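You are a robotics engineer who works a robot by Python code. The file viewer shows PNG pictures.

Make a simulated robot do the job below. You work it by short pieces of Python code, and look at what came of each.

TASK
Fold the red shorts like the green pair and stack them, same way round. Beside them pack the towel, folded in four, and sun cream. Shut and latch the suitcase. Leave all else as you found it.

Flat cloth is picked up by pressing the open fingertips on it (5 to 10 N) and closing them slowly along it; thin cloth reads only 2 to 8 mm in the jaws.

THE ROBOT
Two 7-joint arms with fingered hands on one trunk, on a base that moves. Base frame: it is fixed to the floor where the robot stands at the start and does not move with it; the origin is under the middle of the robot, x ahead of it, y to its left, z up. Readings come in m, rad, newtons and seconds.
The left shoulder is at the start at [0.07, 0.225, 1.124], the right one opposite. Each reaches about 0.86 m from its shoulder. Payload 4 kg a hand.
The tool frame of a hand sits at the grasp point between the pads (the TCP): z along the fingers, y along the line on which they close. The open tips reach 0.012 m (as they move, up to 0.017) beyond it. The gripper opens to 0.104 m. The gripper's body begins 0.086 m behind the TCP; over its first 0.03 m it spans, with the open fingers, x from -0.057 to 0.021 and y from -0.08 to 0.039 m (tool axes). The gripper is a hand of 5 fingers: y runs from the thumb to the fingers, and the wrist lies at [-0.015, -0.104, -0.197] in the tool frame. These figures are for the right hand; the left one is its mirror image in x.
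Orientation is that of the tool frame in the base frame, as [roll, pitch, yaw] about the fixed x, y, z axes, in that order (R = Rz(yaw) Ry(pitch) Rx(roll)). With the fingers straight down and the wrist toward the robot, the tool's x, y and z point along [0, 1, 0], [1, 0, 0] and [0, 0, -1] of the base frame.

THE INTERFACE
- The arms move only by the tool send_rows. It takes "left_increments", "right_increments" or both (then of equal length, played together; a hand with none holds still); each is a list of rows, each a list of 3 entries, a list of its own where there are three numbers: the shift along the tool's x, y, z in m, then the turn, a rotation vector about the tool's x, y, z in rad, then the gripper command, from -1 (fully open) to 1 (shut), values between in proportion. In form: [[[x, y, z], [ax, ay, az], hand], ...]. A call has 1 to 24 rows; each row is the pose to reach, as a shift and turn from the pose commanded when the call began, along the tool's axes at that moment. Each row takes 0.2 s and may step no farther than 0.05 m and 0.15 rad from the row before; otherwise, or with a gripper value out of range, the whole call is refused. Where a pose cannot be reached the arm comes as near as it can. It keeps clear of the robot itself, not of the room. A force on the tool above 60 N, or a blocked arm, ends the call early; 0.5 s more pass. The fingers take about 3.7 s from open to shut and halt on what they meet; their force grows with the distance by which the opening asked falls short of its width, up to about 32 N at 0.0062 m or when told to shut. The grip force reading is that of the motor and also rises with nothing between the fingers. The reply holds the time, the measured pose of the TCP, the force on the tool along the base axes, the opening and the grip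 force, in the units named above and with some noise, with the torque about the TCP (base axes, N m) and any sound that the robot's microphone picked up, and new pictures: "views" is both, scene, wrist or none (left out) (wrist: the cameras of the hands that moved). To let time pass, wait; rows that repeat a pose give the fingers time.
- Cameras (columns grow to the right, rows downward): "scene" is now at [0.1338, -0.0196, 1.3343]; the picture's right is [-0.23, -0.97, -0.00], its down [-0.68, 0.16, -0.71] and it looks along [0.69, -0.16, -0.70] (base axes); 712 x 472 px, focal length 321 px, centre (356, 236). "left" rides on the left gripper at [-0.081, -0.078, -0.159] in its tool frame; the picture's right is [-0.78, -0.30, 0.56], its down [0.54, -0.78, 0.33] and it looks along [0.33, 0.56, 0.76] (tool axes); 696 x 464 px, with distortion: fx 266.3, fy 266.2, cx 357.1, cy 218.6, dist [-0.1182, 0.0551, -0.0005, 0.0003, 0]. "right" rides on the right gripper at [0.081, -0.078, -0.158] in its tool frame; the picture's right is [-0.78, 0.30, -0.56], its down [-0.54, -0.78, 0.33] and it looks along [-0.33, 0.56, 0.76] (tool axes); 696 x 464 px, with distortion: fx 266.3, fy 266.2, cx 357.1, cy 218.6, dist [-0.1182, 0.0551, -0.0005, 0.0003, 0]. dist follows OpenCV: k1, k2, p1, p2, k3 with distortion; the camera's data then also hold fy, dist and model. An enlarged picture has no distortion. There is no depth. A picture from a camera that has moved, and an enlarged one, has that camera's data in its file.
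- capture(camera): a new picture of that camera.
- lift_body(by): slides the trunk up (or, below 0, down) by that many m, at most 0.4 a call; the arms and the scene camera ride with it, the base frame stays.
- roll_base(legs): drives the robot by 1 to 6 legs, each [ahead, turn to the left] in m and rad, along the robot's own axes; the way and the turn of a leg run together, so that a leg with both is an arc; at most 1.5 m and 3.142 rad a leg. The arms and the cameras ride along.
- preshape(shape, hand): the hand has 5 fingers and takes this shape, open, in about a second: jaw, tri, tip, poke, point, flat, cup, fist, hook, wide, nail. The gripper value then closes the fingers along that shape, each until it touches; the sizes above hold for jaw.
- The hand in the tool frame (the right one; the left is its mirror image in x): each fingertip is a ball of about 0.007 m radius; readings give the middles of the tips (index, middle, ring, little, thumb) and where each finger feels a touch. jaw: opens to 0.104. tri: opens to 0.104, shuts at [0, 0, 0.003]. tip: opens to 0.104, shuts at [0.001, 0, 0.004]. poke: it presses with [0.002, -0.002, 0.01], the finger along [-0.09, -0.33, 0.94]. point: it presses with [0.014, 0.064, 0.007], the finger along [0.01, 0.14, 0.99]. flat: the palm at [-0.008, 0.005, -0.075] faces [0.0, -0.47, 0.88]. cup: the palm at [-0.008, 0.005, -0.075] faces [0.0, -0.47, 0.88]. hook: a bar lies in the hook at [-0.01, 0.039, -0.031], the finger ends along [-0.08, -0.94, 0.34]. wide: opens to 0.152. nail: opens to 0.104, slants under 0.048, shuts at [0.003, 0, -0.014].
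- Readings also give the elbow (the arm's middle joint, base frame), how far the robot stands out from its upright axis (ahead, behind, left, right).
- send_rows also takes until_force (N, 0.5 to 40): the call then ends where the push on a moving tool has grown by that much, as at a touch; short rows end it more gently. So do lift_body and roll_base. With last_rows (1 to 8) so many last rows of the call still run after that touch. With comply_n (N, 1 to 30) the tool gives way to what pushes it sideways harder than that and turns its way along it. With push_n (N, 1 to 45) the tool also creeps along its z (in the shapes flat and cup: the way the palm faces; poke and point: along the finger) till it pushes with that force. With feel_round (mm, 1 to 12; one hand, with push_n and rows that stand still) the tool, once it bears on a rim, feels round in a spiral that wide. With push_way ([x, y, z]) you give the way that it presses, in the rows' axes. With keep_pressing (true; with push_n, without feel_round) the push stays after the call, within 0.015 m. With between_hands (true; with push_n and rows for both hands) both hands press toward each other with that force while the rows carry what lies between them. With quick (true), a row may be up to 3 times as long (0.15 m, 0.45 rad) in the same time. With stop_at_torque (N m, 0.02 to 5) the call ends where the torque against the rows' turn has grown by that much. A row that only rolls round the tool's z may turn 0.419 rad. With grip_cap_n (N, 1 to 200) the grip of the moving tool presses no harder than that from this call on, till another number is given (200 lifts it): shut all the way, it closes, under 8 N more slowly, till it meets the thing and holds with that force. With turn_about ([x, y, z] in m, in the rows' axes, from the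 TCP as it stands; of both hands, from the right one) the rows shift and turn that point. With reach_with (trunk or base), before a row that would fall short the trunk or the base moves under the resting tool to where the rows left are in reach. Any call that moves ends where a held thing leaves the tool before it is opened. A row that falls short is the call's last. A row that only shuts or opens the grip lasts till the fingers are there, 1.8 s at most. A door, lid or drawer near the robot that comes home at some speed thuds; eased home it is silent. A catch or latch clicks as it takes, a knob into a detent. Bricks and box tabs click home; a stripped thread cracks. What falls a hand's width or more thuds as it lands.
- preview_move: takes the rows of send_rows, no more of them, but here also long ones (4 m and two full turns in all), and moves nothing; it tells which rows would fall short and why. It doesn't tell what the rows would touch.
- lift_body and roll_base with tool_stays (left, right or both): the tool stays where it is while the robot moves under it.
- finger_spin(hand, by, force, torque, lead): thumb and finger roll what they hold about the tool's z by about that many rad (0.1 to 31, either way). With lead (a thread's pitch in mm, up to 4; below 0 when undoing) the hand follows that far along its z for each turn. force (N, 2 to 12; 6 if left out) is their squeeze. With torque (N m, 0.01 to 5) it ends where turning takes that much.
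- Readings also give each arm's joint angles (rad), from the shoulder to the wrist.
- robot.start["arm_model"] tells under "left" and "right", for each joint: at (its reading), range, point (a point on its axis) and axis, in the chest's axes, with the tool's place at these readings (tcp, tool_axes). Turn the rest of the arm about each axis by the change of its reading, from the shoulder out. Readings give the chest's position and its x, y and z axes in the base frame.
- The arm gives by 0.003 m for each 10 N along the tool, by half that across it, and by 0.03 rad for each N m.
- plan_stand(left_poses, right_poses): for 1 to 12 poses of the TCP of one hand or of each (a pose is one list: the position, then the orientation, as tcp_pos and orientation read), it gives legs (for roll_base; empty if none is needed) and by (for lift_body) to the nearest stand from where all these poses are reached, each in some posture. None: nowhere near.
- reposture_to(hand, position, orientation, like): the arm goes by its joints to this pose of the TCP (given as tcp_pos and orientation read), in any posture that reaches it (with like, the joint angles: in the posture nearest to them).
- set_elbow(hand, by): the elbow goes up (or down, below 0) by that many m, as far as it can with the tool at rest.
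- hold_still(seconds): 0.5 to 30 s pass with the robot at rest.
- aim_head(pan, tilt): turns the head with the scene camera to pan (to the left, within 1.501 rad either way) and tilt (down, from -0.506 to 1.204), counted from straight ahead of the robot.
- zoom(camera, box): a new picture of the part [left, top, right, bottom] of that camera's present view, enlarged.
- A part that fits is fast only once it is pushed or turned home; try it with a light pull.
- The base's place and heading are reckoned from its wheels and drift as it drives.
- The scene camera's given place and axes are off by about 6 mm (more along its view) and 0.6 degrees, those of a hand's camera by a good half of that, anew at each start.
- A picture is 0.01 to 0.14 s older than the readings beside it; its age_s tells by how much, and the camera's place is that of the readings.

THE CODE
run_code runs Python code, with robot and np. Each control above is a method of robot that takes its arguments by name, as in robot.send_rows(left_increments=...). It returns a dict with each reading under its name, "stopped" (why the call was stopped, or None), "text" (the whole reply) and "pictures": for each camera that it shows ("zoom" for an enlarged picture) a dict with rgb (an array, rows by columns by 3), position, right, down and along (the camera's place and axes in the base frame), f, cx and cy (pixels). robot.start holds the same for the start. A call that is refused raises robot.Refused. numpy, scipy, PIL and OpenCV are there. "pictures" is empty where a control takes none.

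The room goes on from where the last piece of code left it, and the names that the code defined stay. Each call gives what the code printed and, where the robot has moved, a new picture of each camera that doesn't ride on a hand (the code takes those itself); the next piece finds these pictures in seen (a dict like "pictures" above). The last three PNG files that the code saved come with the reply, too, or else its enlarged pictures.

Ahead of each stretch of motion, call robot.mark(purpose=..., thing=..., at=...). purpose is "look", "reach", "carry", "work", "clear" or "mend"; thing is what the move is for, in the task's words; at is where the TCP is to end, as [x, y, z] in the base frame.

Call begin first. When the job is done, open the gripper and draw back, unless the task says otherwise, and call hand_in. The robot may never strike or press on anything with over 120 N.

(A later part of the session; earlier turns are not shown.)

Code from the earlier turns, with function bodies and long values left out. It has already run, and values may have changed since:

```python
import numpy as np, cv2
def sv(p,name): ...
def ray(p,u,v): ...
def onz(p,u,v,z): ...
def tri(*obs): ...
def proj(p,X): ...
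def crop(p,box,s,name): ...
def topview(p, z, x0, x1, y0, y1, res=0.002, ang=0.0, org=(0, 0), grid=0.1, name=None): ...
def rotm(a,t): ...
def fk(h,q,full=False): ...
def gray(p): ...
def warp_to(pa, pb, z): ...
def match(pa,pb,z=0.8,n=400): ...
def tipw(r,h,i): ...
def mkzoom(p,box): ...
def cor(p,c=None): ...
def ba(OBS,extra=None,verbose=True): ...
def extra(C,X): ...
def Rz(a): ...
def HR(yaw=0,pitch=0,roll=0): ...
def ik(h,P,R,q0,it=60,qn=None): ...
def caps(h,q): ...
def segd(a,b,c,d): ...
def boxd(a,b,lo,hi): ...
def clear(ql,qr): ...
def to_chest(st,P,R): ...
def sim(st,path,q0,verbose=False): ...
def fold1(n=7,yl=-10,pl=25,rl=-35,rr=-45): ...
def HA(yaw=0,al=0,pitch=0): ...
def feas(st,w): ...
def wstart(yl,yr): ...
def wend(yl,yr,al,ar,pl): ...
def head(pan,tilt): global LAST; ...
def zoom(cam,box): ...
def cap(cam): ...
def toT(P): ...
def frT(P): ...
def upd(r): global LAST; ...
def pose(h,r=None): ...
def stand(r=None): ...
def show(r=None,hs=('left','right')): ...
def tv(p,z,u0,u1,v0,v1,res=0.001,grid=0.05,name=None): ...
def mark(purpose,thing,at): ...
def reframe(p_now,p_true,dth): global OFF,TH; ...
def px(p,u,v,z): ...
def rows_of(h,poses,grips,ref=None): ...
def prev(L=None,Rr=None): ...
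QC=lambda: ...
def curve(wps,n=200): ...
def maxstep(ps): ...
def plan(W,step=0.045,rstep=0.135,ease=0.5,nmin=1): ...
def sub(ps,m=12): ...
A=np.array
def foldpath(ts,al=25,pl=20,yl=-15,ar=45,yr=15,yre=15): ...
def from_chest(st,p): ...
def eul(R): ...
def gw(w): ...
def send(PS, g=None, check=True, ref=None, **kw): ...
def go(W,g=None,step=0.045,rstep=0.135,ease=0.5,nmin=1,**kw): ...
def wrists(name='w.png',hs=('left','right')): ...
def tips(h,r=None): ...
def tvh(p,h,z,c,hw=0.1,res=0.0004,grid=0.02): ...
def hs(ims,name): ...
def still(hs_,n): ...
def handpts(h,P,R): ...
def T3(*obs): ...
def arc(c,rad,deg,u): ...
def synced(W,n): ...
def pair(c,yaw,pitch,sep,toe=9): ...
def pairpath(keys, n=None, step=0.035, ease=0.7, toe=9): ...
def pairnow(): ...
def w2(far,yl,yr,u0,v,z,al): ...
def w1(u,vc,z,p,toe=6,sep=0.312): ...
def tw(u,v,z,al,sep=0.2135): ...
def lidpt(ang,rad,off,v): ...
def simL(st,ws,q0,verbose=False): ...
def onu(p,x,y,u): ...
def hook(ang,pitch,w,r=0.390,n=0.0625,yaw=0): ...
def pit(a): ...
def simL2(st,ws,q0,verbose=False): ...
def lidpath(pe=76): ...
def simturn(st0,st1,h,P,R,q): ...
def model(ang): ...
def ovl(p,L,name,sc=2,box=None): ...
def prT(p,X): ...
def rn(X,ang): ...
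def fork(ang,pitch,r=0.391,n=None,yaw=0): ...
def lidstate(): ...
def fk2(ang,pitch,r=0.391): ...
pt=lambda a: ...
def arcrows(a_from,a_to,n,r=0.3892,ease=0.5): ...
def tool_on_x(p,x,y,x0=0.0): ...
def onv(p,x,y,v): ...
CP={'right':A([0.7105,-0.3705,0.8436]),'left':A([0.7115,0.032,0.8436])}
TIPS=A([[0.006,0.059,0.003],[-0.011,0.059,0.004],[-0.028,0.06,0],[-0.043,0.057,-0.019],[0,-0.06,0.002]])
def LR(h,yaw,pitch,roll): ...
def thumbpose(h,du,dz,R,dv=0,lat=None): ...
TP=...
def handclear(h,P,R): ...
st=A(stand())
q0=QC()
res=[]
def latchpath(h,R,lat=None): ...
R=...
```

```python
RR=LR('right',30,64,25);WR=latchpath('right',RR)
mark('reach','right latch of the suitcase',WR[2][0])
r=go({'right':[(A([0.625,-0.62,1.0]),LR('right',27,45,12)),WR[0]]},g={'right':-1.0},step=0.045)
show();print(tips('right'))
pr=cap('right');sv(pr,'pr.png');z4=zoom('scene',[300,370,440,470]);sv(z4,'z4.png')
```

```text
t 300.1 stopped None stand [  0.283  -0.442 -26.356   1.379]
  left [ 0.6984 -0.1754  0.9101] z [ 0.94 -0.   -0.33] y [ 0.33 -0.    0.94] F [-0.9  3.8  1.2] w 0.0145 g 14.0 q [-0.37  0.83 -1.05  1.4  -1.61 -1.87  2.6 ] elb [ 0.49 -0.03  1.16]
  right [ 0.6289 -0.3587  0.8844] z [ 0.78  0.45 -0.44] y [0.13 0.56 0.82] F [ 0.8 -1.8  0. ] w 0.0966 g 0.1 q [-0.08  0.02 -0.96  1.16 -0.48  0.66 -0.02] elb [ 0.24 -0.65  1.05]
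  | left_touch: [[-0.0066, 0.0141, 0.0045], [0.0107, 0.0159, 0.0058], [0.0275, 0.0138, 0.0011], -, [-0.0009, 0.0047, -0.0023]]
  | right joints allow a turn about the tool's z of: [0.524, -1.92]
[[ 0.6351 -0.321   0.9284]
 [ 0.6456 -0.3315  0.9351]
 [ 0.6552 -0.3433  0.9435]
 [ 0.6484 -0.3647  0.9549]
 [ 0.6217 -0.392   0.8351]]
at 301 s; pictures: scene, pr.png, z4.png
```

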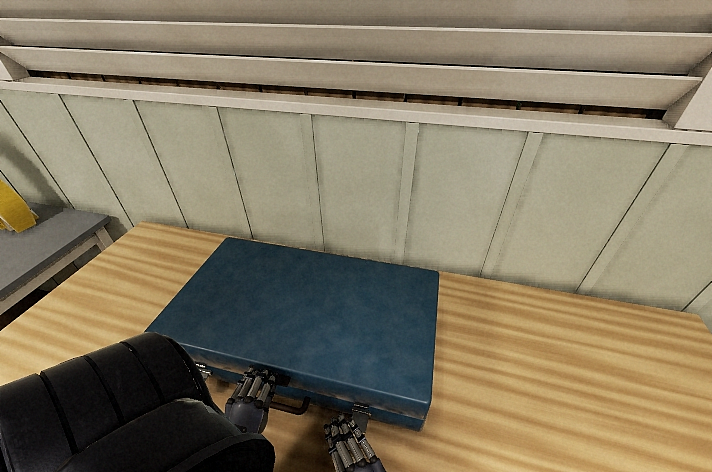

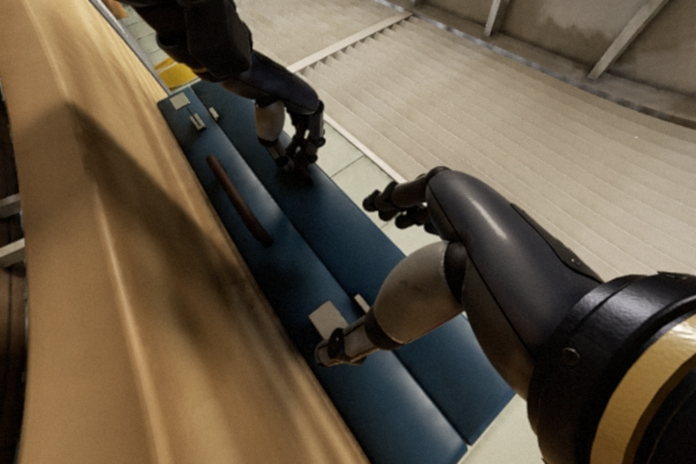

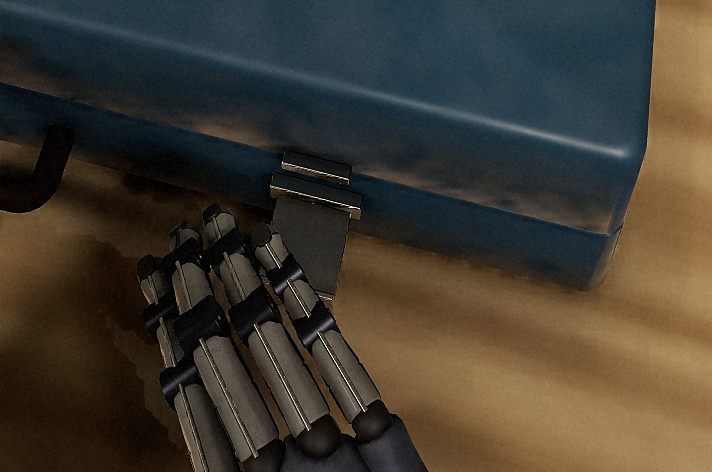

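```python
def lever(h,th):
    C=CP[h];t=np.radians(th);e=A([-np.cos(t),0,np.sin(t)]);n=A([-np.sin(t),0,-np.cos(t)]);y=A([0,0.018,0])
    q=[C+0.040*e+0.0143*n+y,C+0.040*e+0.0143*n-y,C+0.040*e-0.0075*n-y,C+0.040*e-0.0075*n+y]
    return [(q[i],q[(i+1)%4]) for i in range(4)]+[(C+y,C+0.04*e+y),(C-y,C+0.04*e-y)]
def cross(X,s=0.003): return [(X-d,X+d) for d in np.eye(3)*s]
zr_=zoom('right',[290,280,400,380])
ovl(zr_,lever('right',0)+cross(tips('right')[4]),'o1.png',1)
print(LAST['right_fingertips'])
```

```text
[[0.0056, 0.0579, 0.0025], [-0.0106, 0.0589, 0.003], [-0.0279, 0.0603, 0.0015], [-0.0429, 0.0567, -0.0184], [0.0, -0.0599, 0.001]]
at 303 s; pictures: o1.png
```

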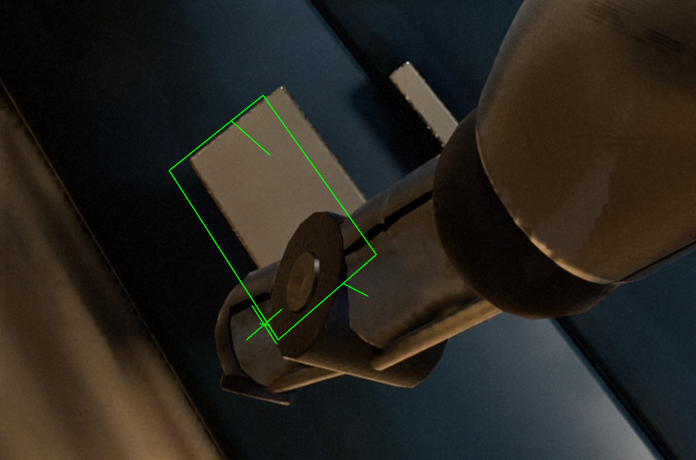

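```python
CP['right']=A([0.7105,-0.3705,0.8466])
WR=latchpath('right',RR)
r=go({'right':WR[1:3]},g={'right':-1.0},step=0.018);show(hs=['right']);print(tips('right')[4])
if not r['stopped'] and np.linalg.norm(r['right_ft_force'])<6:
    mark('work','right latch of the suitcase',WR[-1][0])
    r=go({'right':WR[3:]},g={'right':-1.0},step=0.008,ease=0,until_force=12);show();print(tips('right')[4])
    print([l for l in r['text'].split('\n') if 'sound' in l or 'click' in l or 'heard' in l])
zr_=zoom('right',[270,240,420,390]);sv(zr_,'o1.png');z4=zoom('scene',[300,360,440,460]);sv(z4,'z4.png')
```

```text
t 306.7 stopped None stand [  0.283  -0.442 -26.356   1.38 ]
  right [ 0.6777 -0.3361  0.8703] z [ 0.78  0.45 -0.44] y [0.13 0.57 0.81] F [ 0.1 -1.7 -0.9] w 0.0966 g 0.0 q [ 0.08 -0.12 -1.04  0.88 -0.3   0.72 -0.13] elb [ 0.31 -0.63  1.06]
  | left_touch: [[-0.0054, 0.0149, 0.0044], [0.011, 0.0148, 0.0042], [0.0281, 0.0142, 0.002], -, [-0.0003, 0.0055, -0.0023]]
  | right_touch: [-, -, -, -, [-0.0048, -0.053, -0.0067]]
  | right joints allow a turn about the tool's z of: [0.0, -1.745]
[ 0.6707 -0.3695  0.8211]
t 310.3 stopped None stand [  0.283  -0.442 -26.356   1.38 ]
  left [ 0.6984 -0.1757  0.9099] z [ 0.94 -0.   -0.33] y [ 0.33 -0.    0.94] F [-0.2  3.5  0.6] w 0.015 g 14.2 q [-0.36  0.83 -1.05  1.4  -1.61 -1.87  2.6 ] elb [ 0.48 -0.03  1.16]
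  right [ 0.7057 -0.336   0.9245] z [ 0.78  0.44 -0.45] y [0.15 0.56 0.81] F [-4.7 -3.  -3.9] w 0.103 g 0.1 q [ 0.2  -0.04 -1.24  1.11  0.06  0.49 -0.26] elb [ 0.33 -0.67  1.06]
  | left_touch: [[-0.0061, 0.0153, 0.0049], [0.0105, 0.0148, 0.0053], [0.0274, 0.0148, 0.0017], -, [-0.0014, 0.0049, -0.0021]]
  | right_touch: [-, -, -, -, [-0.0002, -0.056, -0.0065]]
  | right joints allow a turn about the tool's z of: [0.349, -1.745]
  | heard: click
[ 0.6937 -0.3692  0.8708]
['heard: click']
at 310 s; pictures: scene, o1.png, z4.png
```

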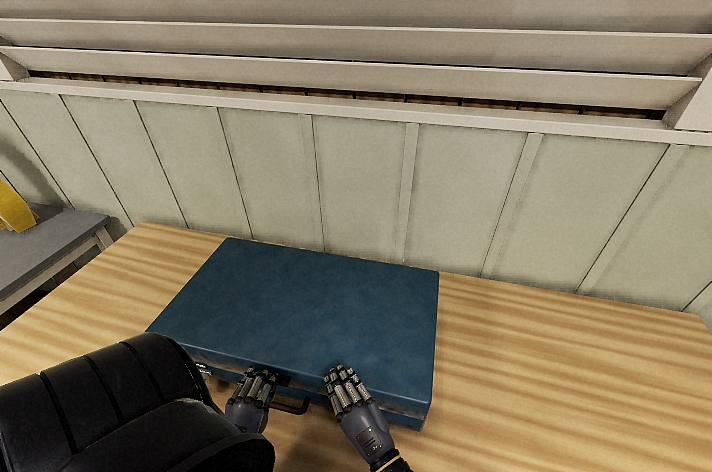

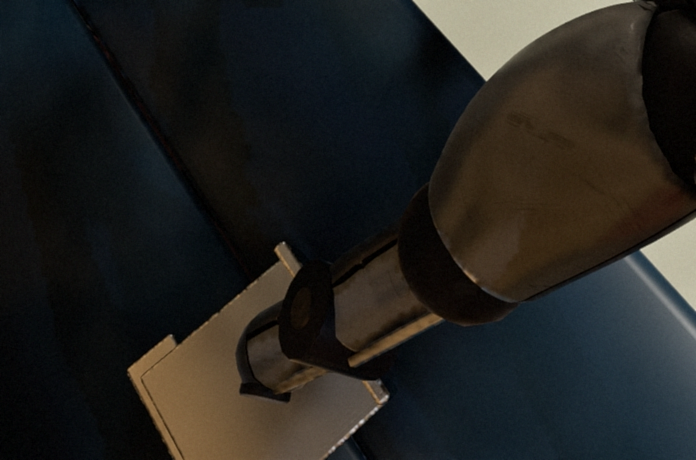

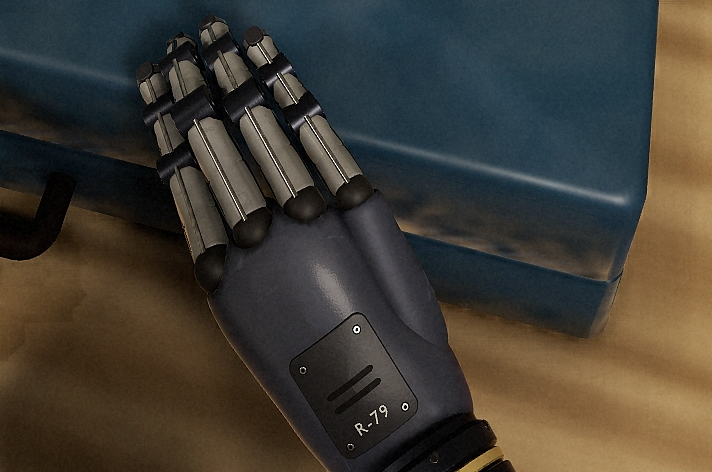

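```python
P,R=pose('right')
Pend=A([0.615,-0.70,1.03])
mark('clear','right latch of the suitcase',Pend)
r=send({'right':[(P+[-0.007,-0.001,-0.002],R),(P+[-0.020,-0.005,-0.003],R)]+plan({'right':[(P+[-0.020,-0.005,-0.003],R),(P+[-0.065,-0.05,0.008],R),(A([0.625,-0.55,0.975]),LR('right',28,54,18)),(Pend,LR('right',22,40,8))]},step=0.042)['right'][1:]},g={'right':-1.0})
show()
z4=zoom('scene',[325,380,395,440]);sv(z4,'z4.png')
```

```text
t 313.8 stopped None stand [  0.283  -0.442 -26.356   1.38 ]
  left [ 0.6985 -0.1757  0.9099] z [ 0.94  0.   -0.33] y [ 0.33 -0.    0.94] F [-1.1  3.5  1.3] w 0.015 g 13.5 q [-0.36  0.83 -1.05  1.4  -1.61 -1.87  2.6 ] elb [ 0.48 -0.03  1.16]
  right [ 0.6177 -0.7009  1.0304] z [ 0.6   0.24 -0.76] y [0.65 0.41 0.64] F [ 0.2 -1.1  0.2] w 0.101 g 0.1 q [ 0.15  1.01 -0.89  2.1   0.44 -0.01  0.19] elb [ 0.17 -0.93  1.2 ]
  | left_touch: [[-0.006, 0.0154, 0.0046], [0.0109, 0.0157, 0.0051], [0.0283, 0.0136, 0.0017], -, [-0.0012, 0.0059, -0.0023]]
  | right joints allow a turn about the tool's z of: [1.222, -4.363]
at 314 s; pictures: scene, z4.png
```

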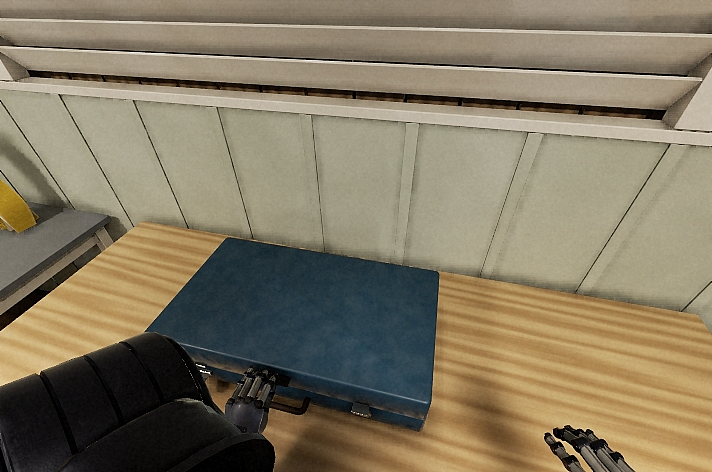

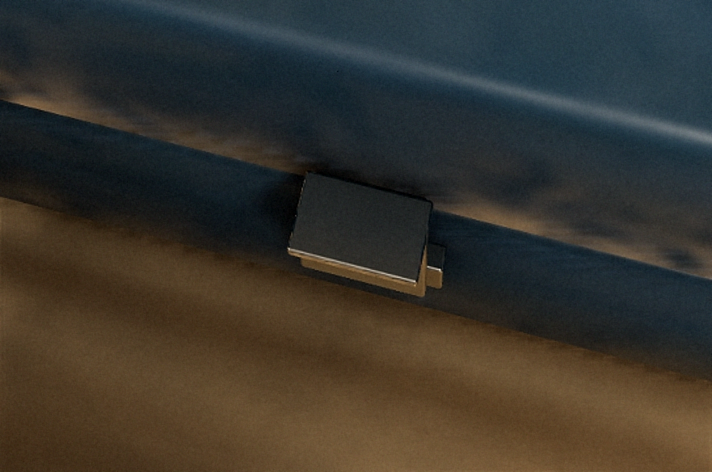

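```python
P0,R0=pose('left')
mark('work','suitcase lid (light pull to try the latch)',P0)
r=send({'left':[(P0+[0,0,0.003*k],R0) for k in range(1,6)]},g={'left':1.0},until_force=6);show(hs=['left'])
print('rose',pose('left')[0]-P0)
zb=zoom('left',[500,130,696,270]);sv(zb,'zb.png')
r=go({'left':[(P0,R0)]},g={'left':1.0},step=0.005);show(hs=['left'])
zb=zoom('left',[500,130,696,270]);sv(zb,'zc.png')
```

```text
STOPPED stopped in row 5 (left hand): the force on the tool changed by as much as was asked; the commanded pose now lies on the row's line, as far along as the tool got
t 315.3 stopped stopped in row 5 (left hand): the force on the tool changed by as much as was asked; the commanded pose now lies on the row's line, as far along as the tool got stand [  0.283  -0.442 -26.356   1.38 ]
  left [ 0.6988 -0.176   0.9147] z [ 0.94 -0.   -0.34] y [ 0.34 -0.    0.94] F [-2.6  0.2 -2.2] w 0.0154 g 13.6 q [-0.44  0.82 -0.95  1.43 -1.67 -1.81  2.59] elb [ 0.47 -0.02  1.16]
  | left_touch: [[-0.0054, 0.0117, 0.0046], [0.0107, 0.0112, 0.0041], [0.0267, 0.0104, 0.0018], -, [-0.0006, 0.0022, -0.0013]]
  | left joints allow a turn about the tool's z of: [5.236, -0.524]
  | stopped in row 5 (left hand): the force on the tool changed by as much as was asked; the commanded pose now lies on the row's line, as far along as the tool got
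rose [ 0.0003 -0.0003  0.0048]
t 316.0 stopped None stand [  0.283  -0.442 -26.356   1.38 ]
  left [ 0.6984 -0.176   0.9119] z [ 0.95 -0.   -0.32] y [ 0.32 -0.01  0.95] F [-2.4  1.6 -2.6] w 0.015 g 14.1 q [-0.45  0.8  -0.91  1.4  -1.7  -1.8   2.6 ] elb [ 0.46 -0.02  1.16]
  | left_touch: [[-0.005, 0.0128, 0.0048], [0.0109, 0.013, 0.0036], [0.0279, 0.012, 0.002], -, [-0.0009, 0.0039, -0.0009]]
  | left joints allow a turn about the tool's z of: [5.236, -0.524]
at 316 s; pictures: scene, zb.png, zc.png
```

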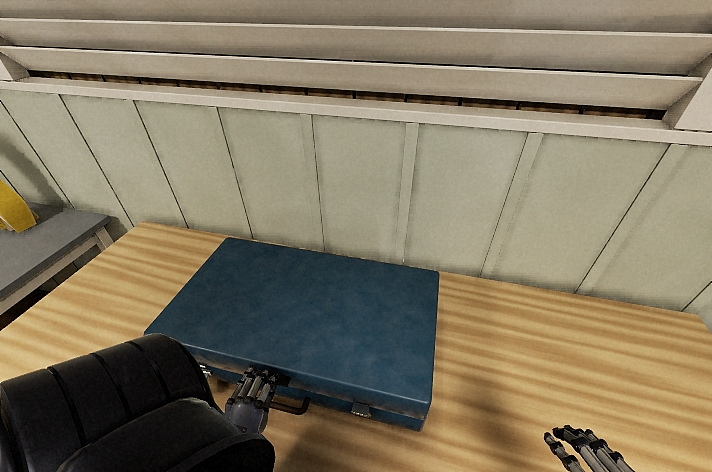

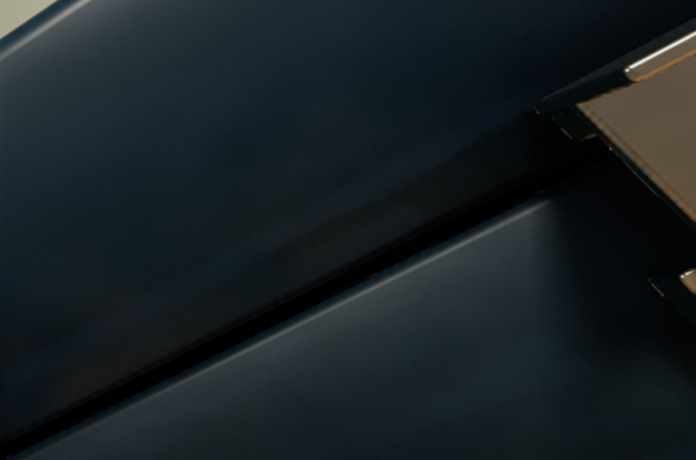

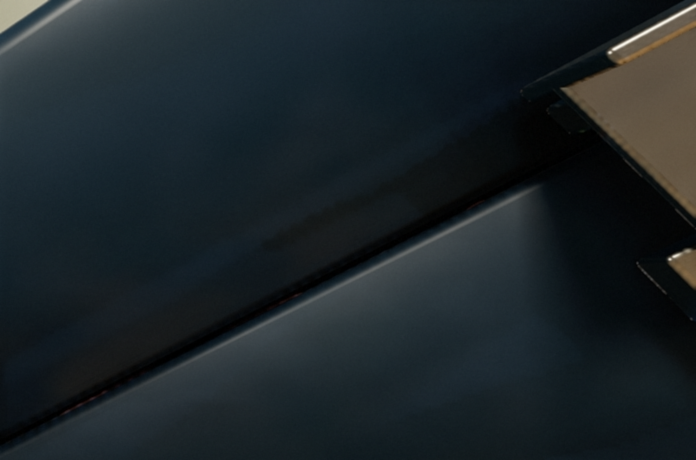

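```python
CP['left']=A([0.7100,0.032,0.8445])
RL=LR('left',-35,64,-15);WL=latchpath('left',RL)
P,R=pose('left')
W=[(P+[-0.030,0.002,0.004],R),(P+[-0.060,0.05,0.002],LR('left',-9,68,-3)),(A([0.633,-0.04,0.90]),LR('left',-25,65,-10)),WL[0]]
print(WL[0][0])
PS=plan({'left':W},step=0.022)['left'];print(len(PS))
prev(L=PS[1::2]+WL)
```

```text
[0.635  0.0314 0.888 ]
15
every row is in reach
left fingertips at the last pose, as now bent (base frame): [[0.658, 0.301, 0.939], [0.644, 0.307, 0.937], [0.628, 0.313, 0.933], [0.61, 0.323, 0.957], [0.653, 0.292, 0.923]]
at 316 s; pictures: scene
```

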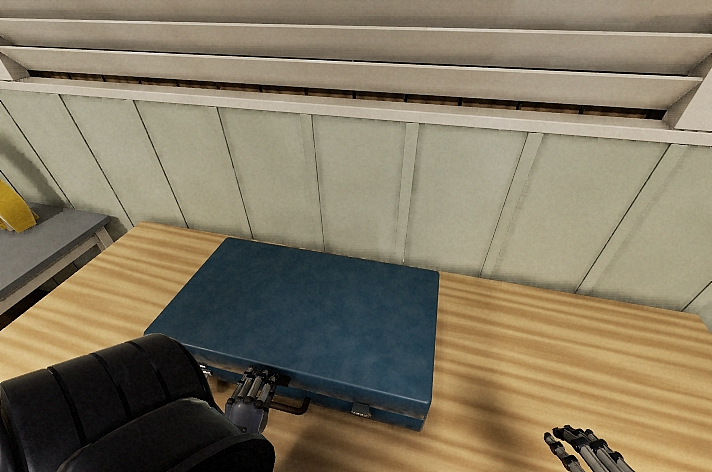

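```python
mark('clear','suitcase lid tab',W[0][0])
r=send(still(['left'],1),g={'left':gw(0.034)});show(hs=['left'])
if 'left_touch' not in r['text'] or True:
    mark('reach','left latch of the suitcase',WL[2][0])
    r=go({'left':W},g={'left':-1.0},step=0.022);show(hs=['left']);print(tips('left'),r['left_fingertips'])
zl_=zoom('left',[296,280,406,380])
ovl(zl_,lever('left',0)+cross(tips('left')[4]),'o1.png',1)
pl=cap('left');sv(pl,'pl.png')
```

```text
t 317.5 stopped None stand [  0.283  -0.442 -26.356   1.38 ]
  left [ 0.6978 -0.1773  0.9116] z [ 0.94 -0.   -0.33] y [ 0.33 -0.01  0.94] F [-2.  -1.3 -2.5] w 0.034 g 0.1 q [-0.45  0.8  -0.91  1.41 -1.7  -1.8   2.6 ] elb [ 0.46 -0.02  1.16]
  | left joints allow a turn about the tool's z of: [5.236, -0.524]
t 321.0 stopped None stand [  0.283  -0.442 -26.356   1.38 ]
  left [0.6337 0.0314 0.887 ] z [ 0.74  0.52 -0.44] y [0.2  0.46 0.87] F [-3.  -1.5 -1.7] w 0.0975 g 0.1 q [-0.76  0.58 -0.32  1.34 -1.31 -1.71  2.92] elb [ 0.37 -0.03  1.17]
  | left joints allow a turn about the tool's z of: [5.934, -0.175]
[[0.6508 0.0549 0.937 ]
 [0.6417 0.0682 0.9339]
 [0.6278 0.0795 0.9329]
 [0.6029 0.0788 0.9344]
 [0.624  0.0052 0.8345]] [[-0.0059, 0.0575, 0.0027], [0.0104, 0.0591, 0.0042], [0.0278, 0.0607, 0.0003], [0.0431, 0.0568, -0.0191], [-0.0002, -0.0594, 0.0024]]
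at 322 s; pictures: scene, o1.png, pl.png
```

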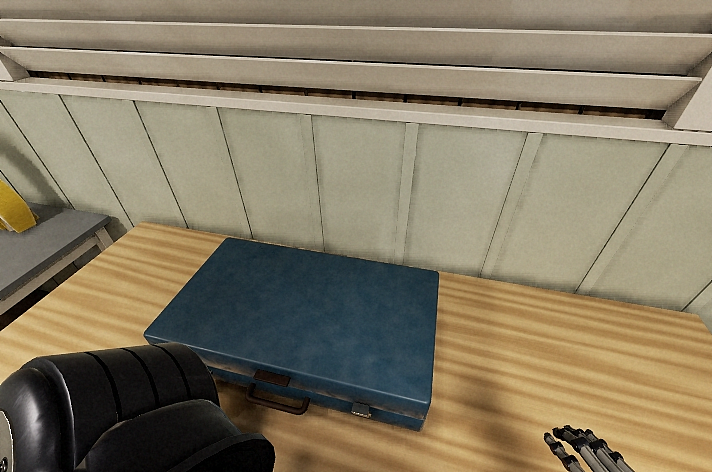

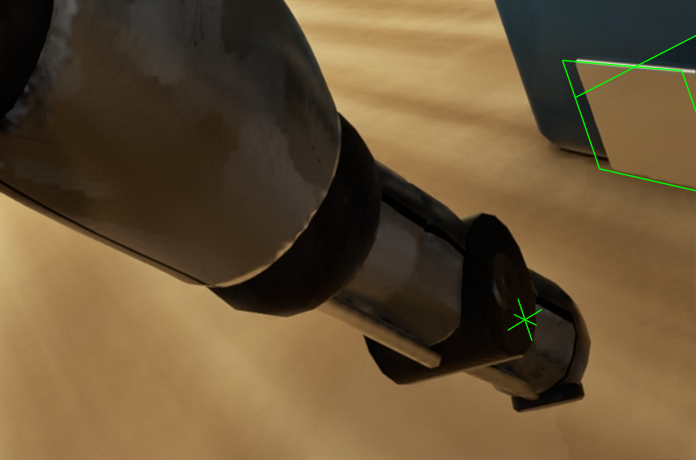

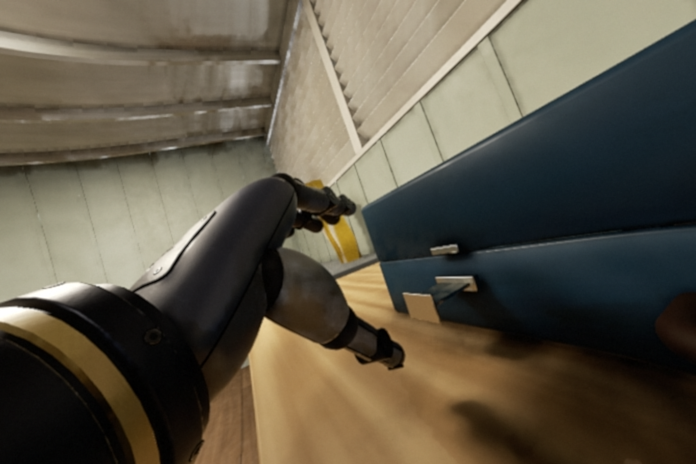

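```python
prev(L=WL[1:])
r=go({'left':WL[1:3]},g={'left':-1.0},step=0.018)
if r is not None:
    show(hs=['left']);print(tips('left')[4])
    if not r['stopped'] and np.linalg.norm(r['left_ft_force'])<7:
        mark('work','left latch of the suitcase',WL[-1][0])
        r=go({'left':WL[3:]},g={'left':-1.0},step=0.008,ease=0,until_force=12)
        if r is not None: show(hs=['left']);print(tips('left')[4])
zl_=zoom('left',[320,260,470,400]);sv(zl_,'o1.png')
```

```text
every row is in reach
left fingertips at the last pose, as now bent (base frame): [[0.661, 0.321, 0.975], [0.647, 0.331, 0.973], [0.63, 0.336, 0.971], [0.608, 0.327, 0.974], [0.653, 0.265, 0.873]]
t 325.5 stopped None stand [  0.283  -0.442 -26.356   1.38 ]
  left [0.682  0.0607 0.8715] z [ 0.74  0.52 -0.44] y [0.2  0.46 0.87] F [-4.5 -1.5 -0.5] w 0.0975 g 0.1 q [-0.65  0.61 -0.3   1.19 -1.28 -1.59  2.97] elb [ 0.4  -0.04  1.15]
  | left joints allow a turn about the tool's z of: [6.283, -0.175]
[0.6723 0.0345 0.819 ]
t 329.1 stopped None stand [  0.283  -0.442 -26.356   1.38 ]
  left [0.709  0.0611 0.9259] z [ 0.73  0.52 -0.44] y [0.21 0.45 0.87] F [-7.7 -1.1 -1.9] w 0.0973 g 0.1 q [-0.78  0.74 -0.22  1.45 -1.19 -1.62  2.82] elb [ 0.4  -0.    1.19]
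  | left_touch: [-, -, -, -, [-0.0013, -0.0553, -0.0072]]
  | left joints allow a turn about the tool's z of: [4.014, -4.538]
  | heard: click
[0.6946 0.0355 0.8717]
at 330 s; pictures: scene, o1.png
```

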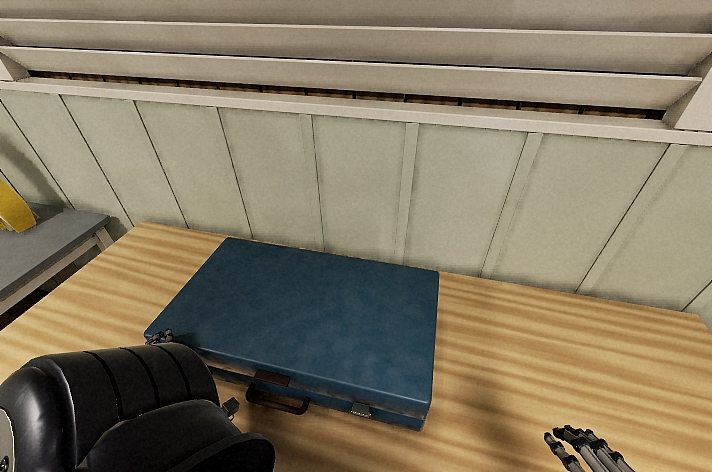

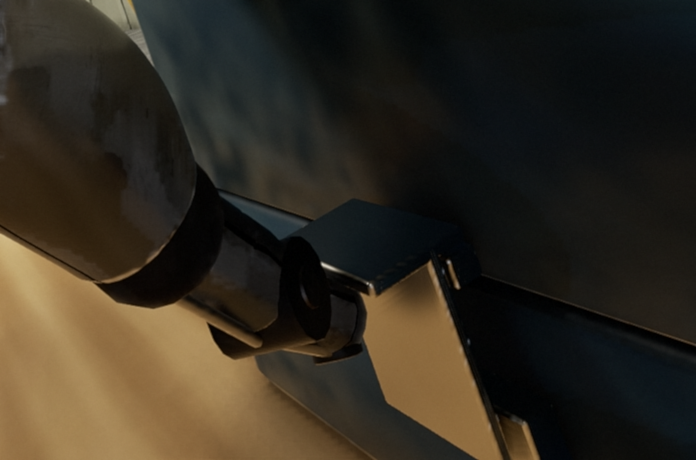

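```python
P,R=pose('left')
Pend=A([0.575,0.07,0.985])
mark('clear','left latch of the suitcase',Pend)
C=curve([(P+[-0.020,-0.004,-0.003],R),(P+[-0.065,-0.008,0.006],R),(Pend,LR('left',-30,50,-8))])
x=np.linspace(0,1,8)[1:];s=0.6*x+0.4*np.sin(x*np.pi/2)
r=send({'left':[(P+[-0.007,-0.001,-0.002],R),(P+[-0.020,-0.004,-0.003],R)]+[C(k) for k in s]},g={'left':-1.0})
show()
pl=cap('left');sv(pl,'pl.png');pr=cap('right');sv(pr,'pr.png')
z4=zoom('scene',[130,300,450,460]);sv(z4,'z4.png')
```

```text
t 333.0 stopped None stand [  0.283  -0.442 -26.356   1.379]
  left [0.5765 0.07   0.9846] z [ 0.66  0.38 -0.64] y [0.48 0.45 0.76] F [-2.3 -1.2 -2.3] w 0.0959 g 0.1 q [-1.16 -0.07  0.65  1.83 -2.06 -0.64  3.  ] elb [ 0.18 -0.15  1.23]
  right [ 0.6178 -0.7009  1.0298] z [ 0.6   0.24 -0.76] y [0.64 0.41 0.64] F [ 0.9 -0.4 -1.1] w 0.101 g 0.0 q [ 0.15  1.01 -0.89  2.1   0.44 -0.01  0.19] elb [ 0.17 -0.93  1.19]
  | left joints allow a turn about the tool's z of: [0.0, -0.349]
at 335 s; pictures: scene, pl.png, pr.png, z4.png
```

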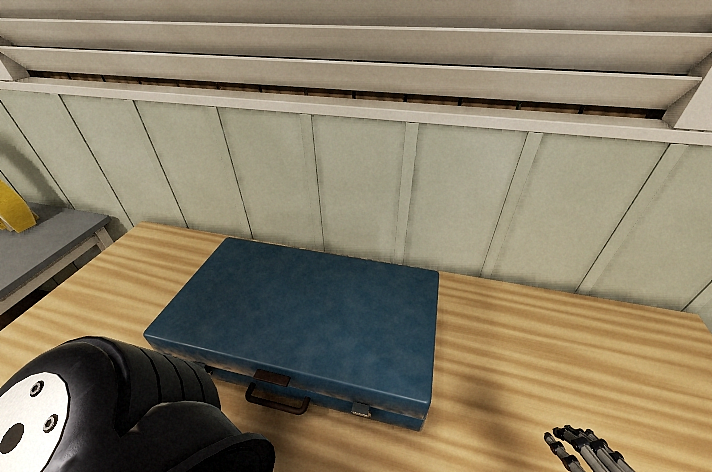

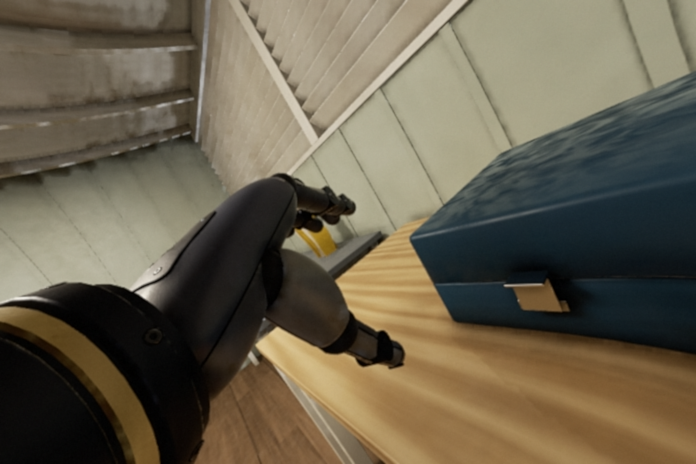

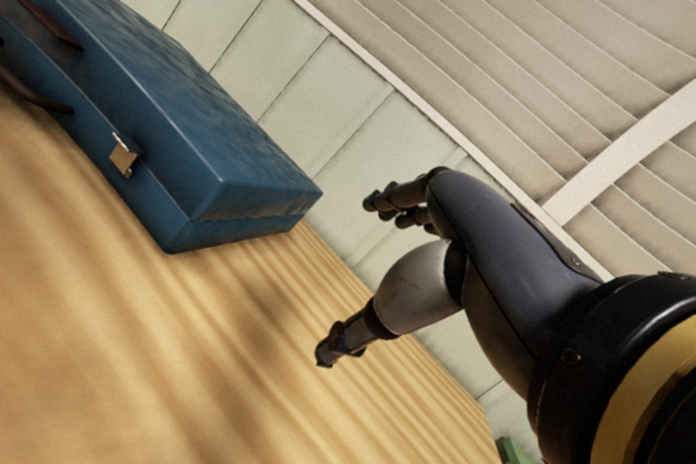

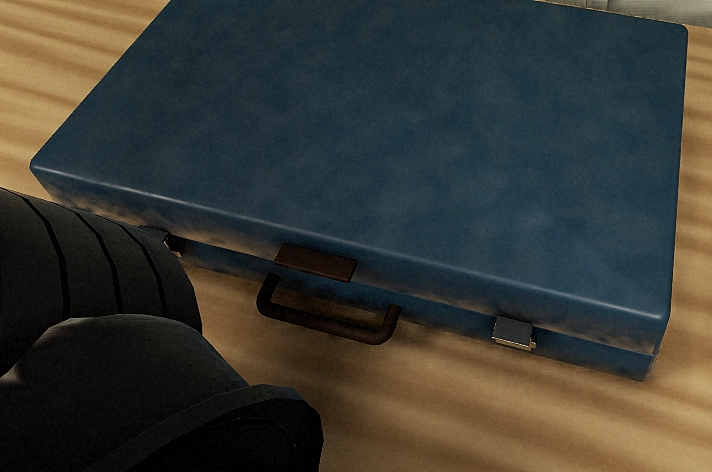

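```python
a=zoom('left',[490,255,590,330]);sv(a,'a.png');b=zoom('right',[85,115,175,195]);sv(b,'b.png')
```

```text
at 337 s; pictures: a.png, b.png
```

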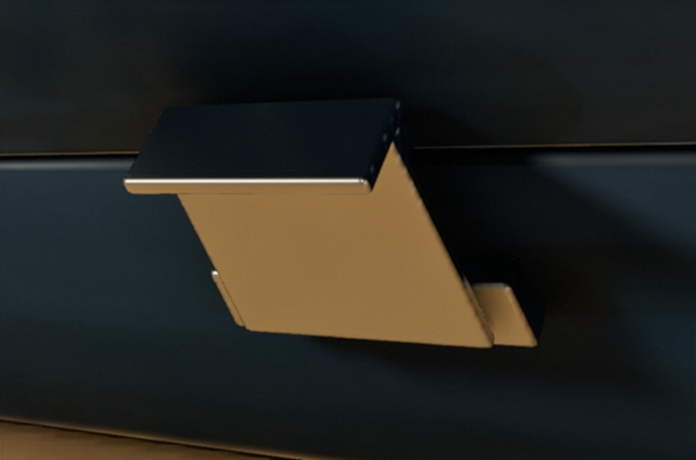

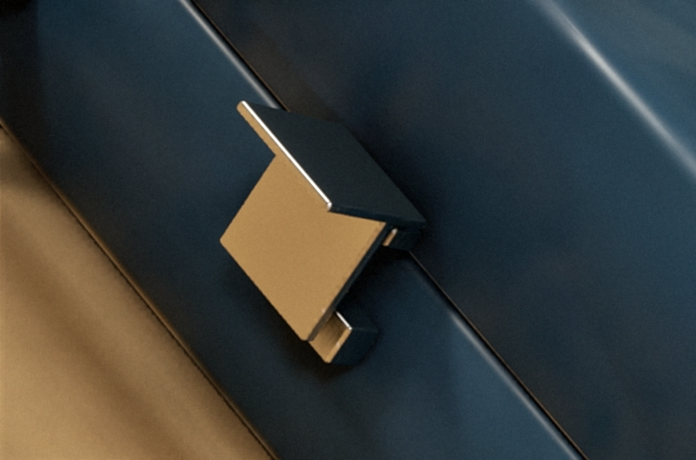

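Request:
hand_in()

```text
Handed in.
```

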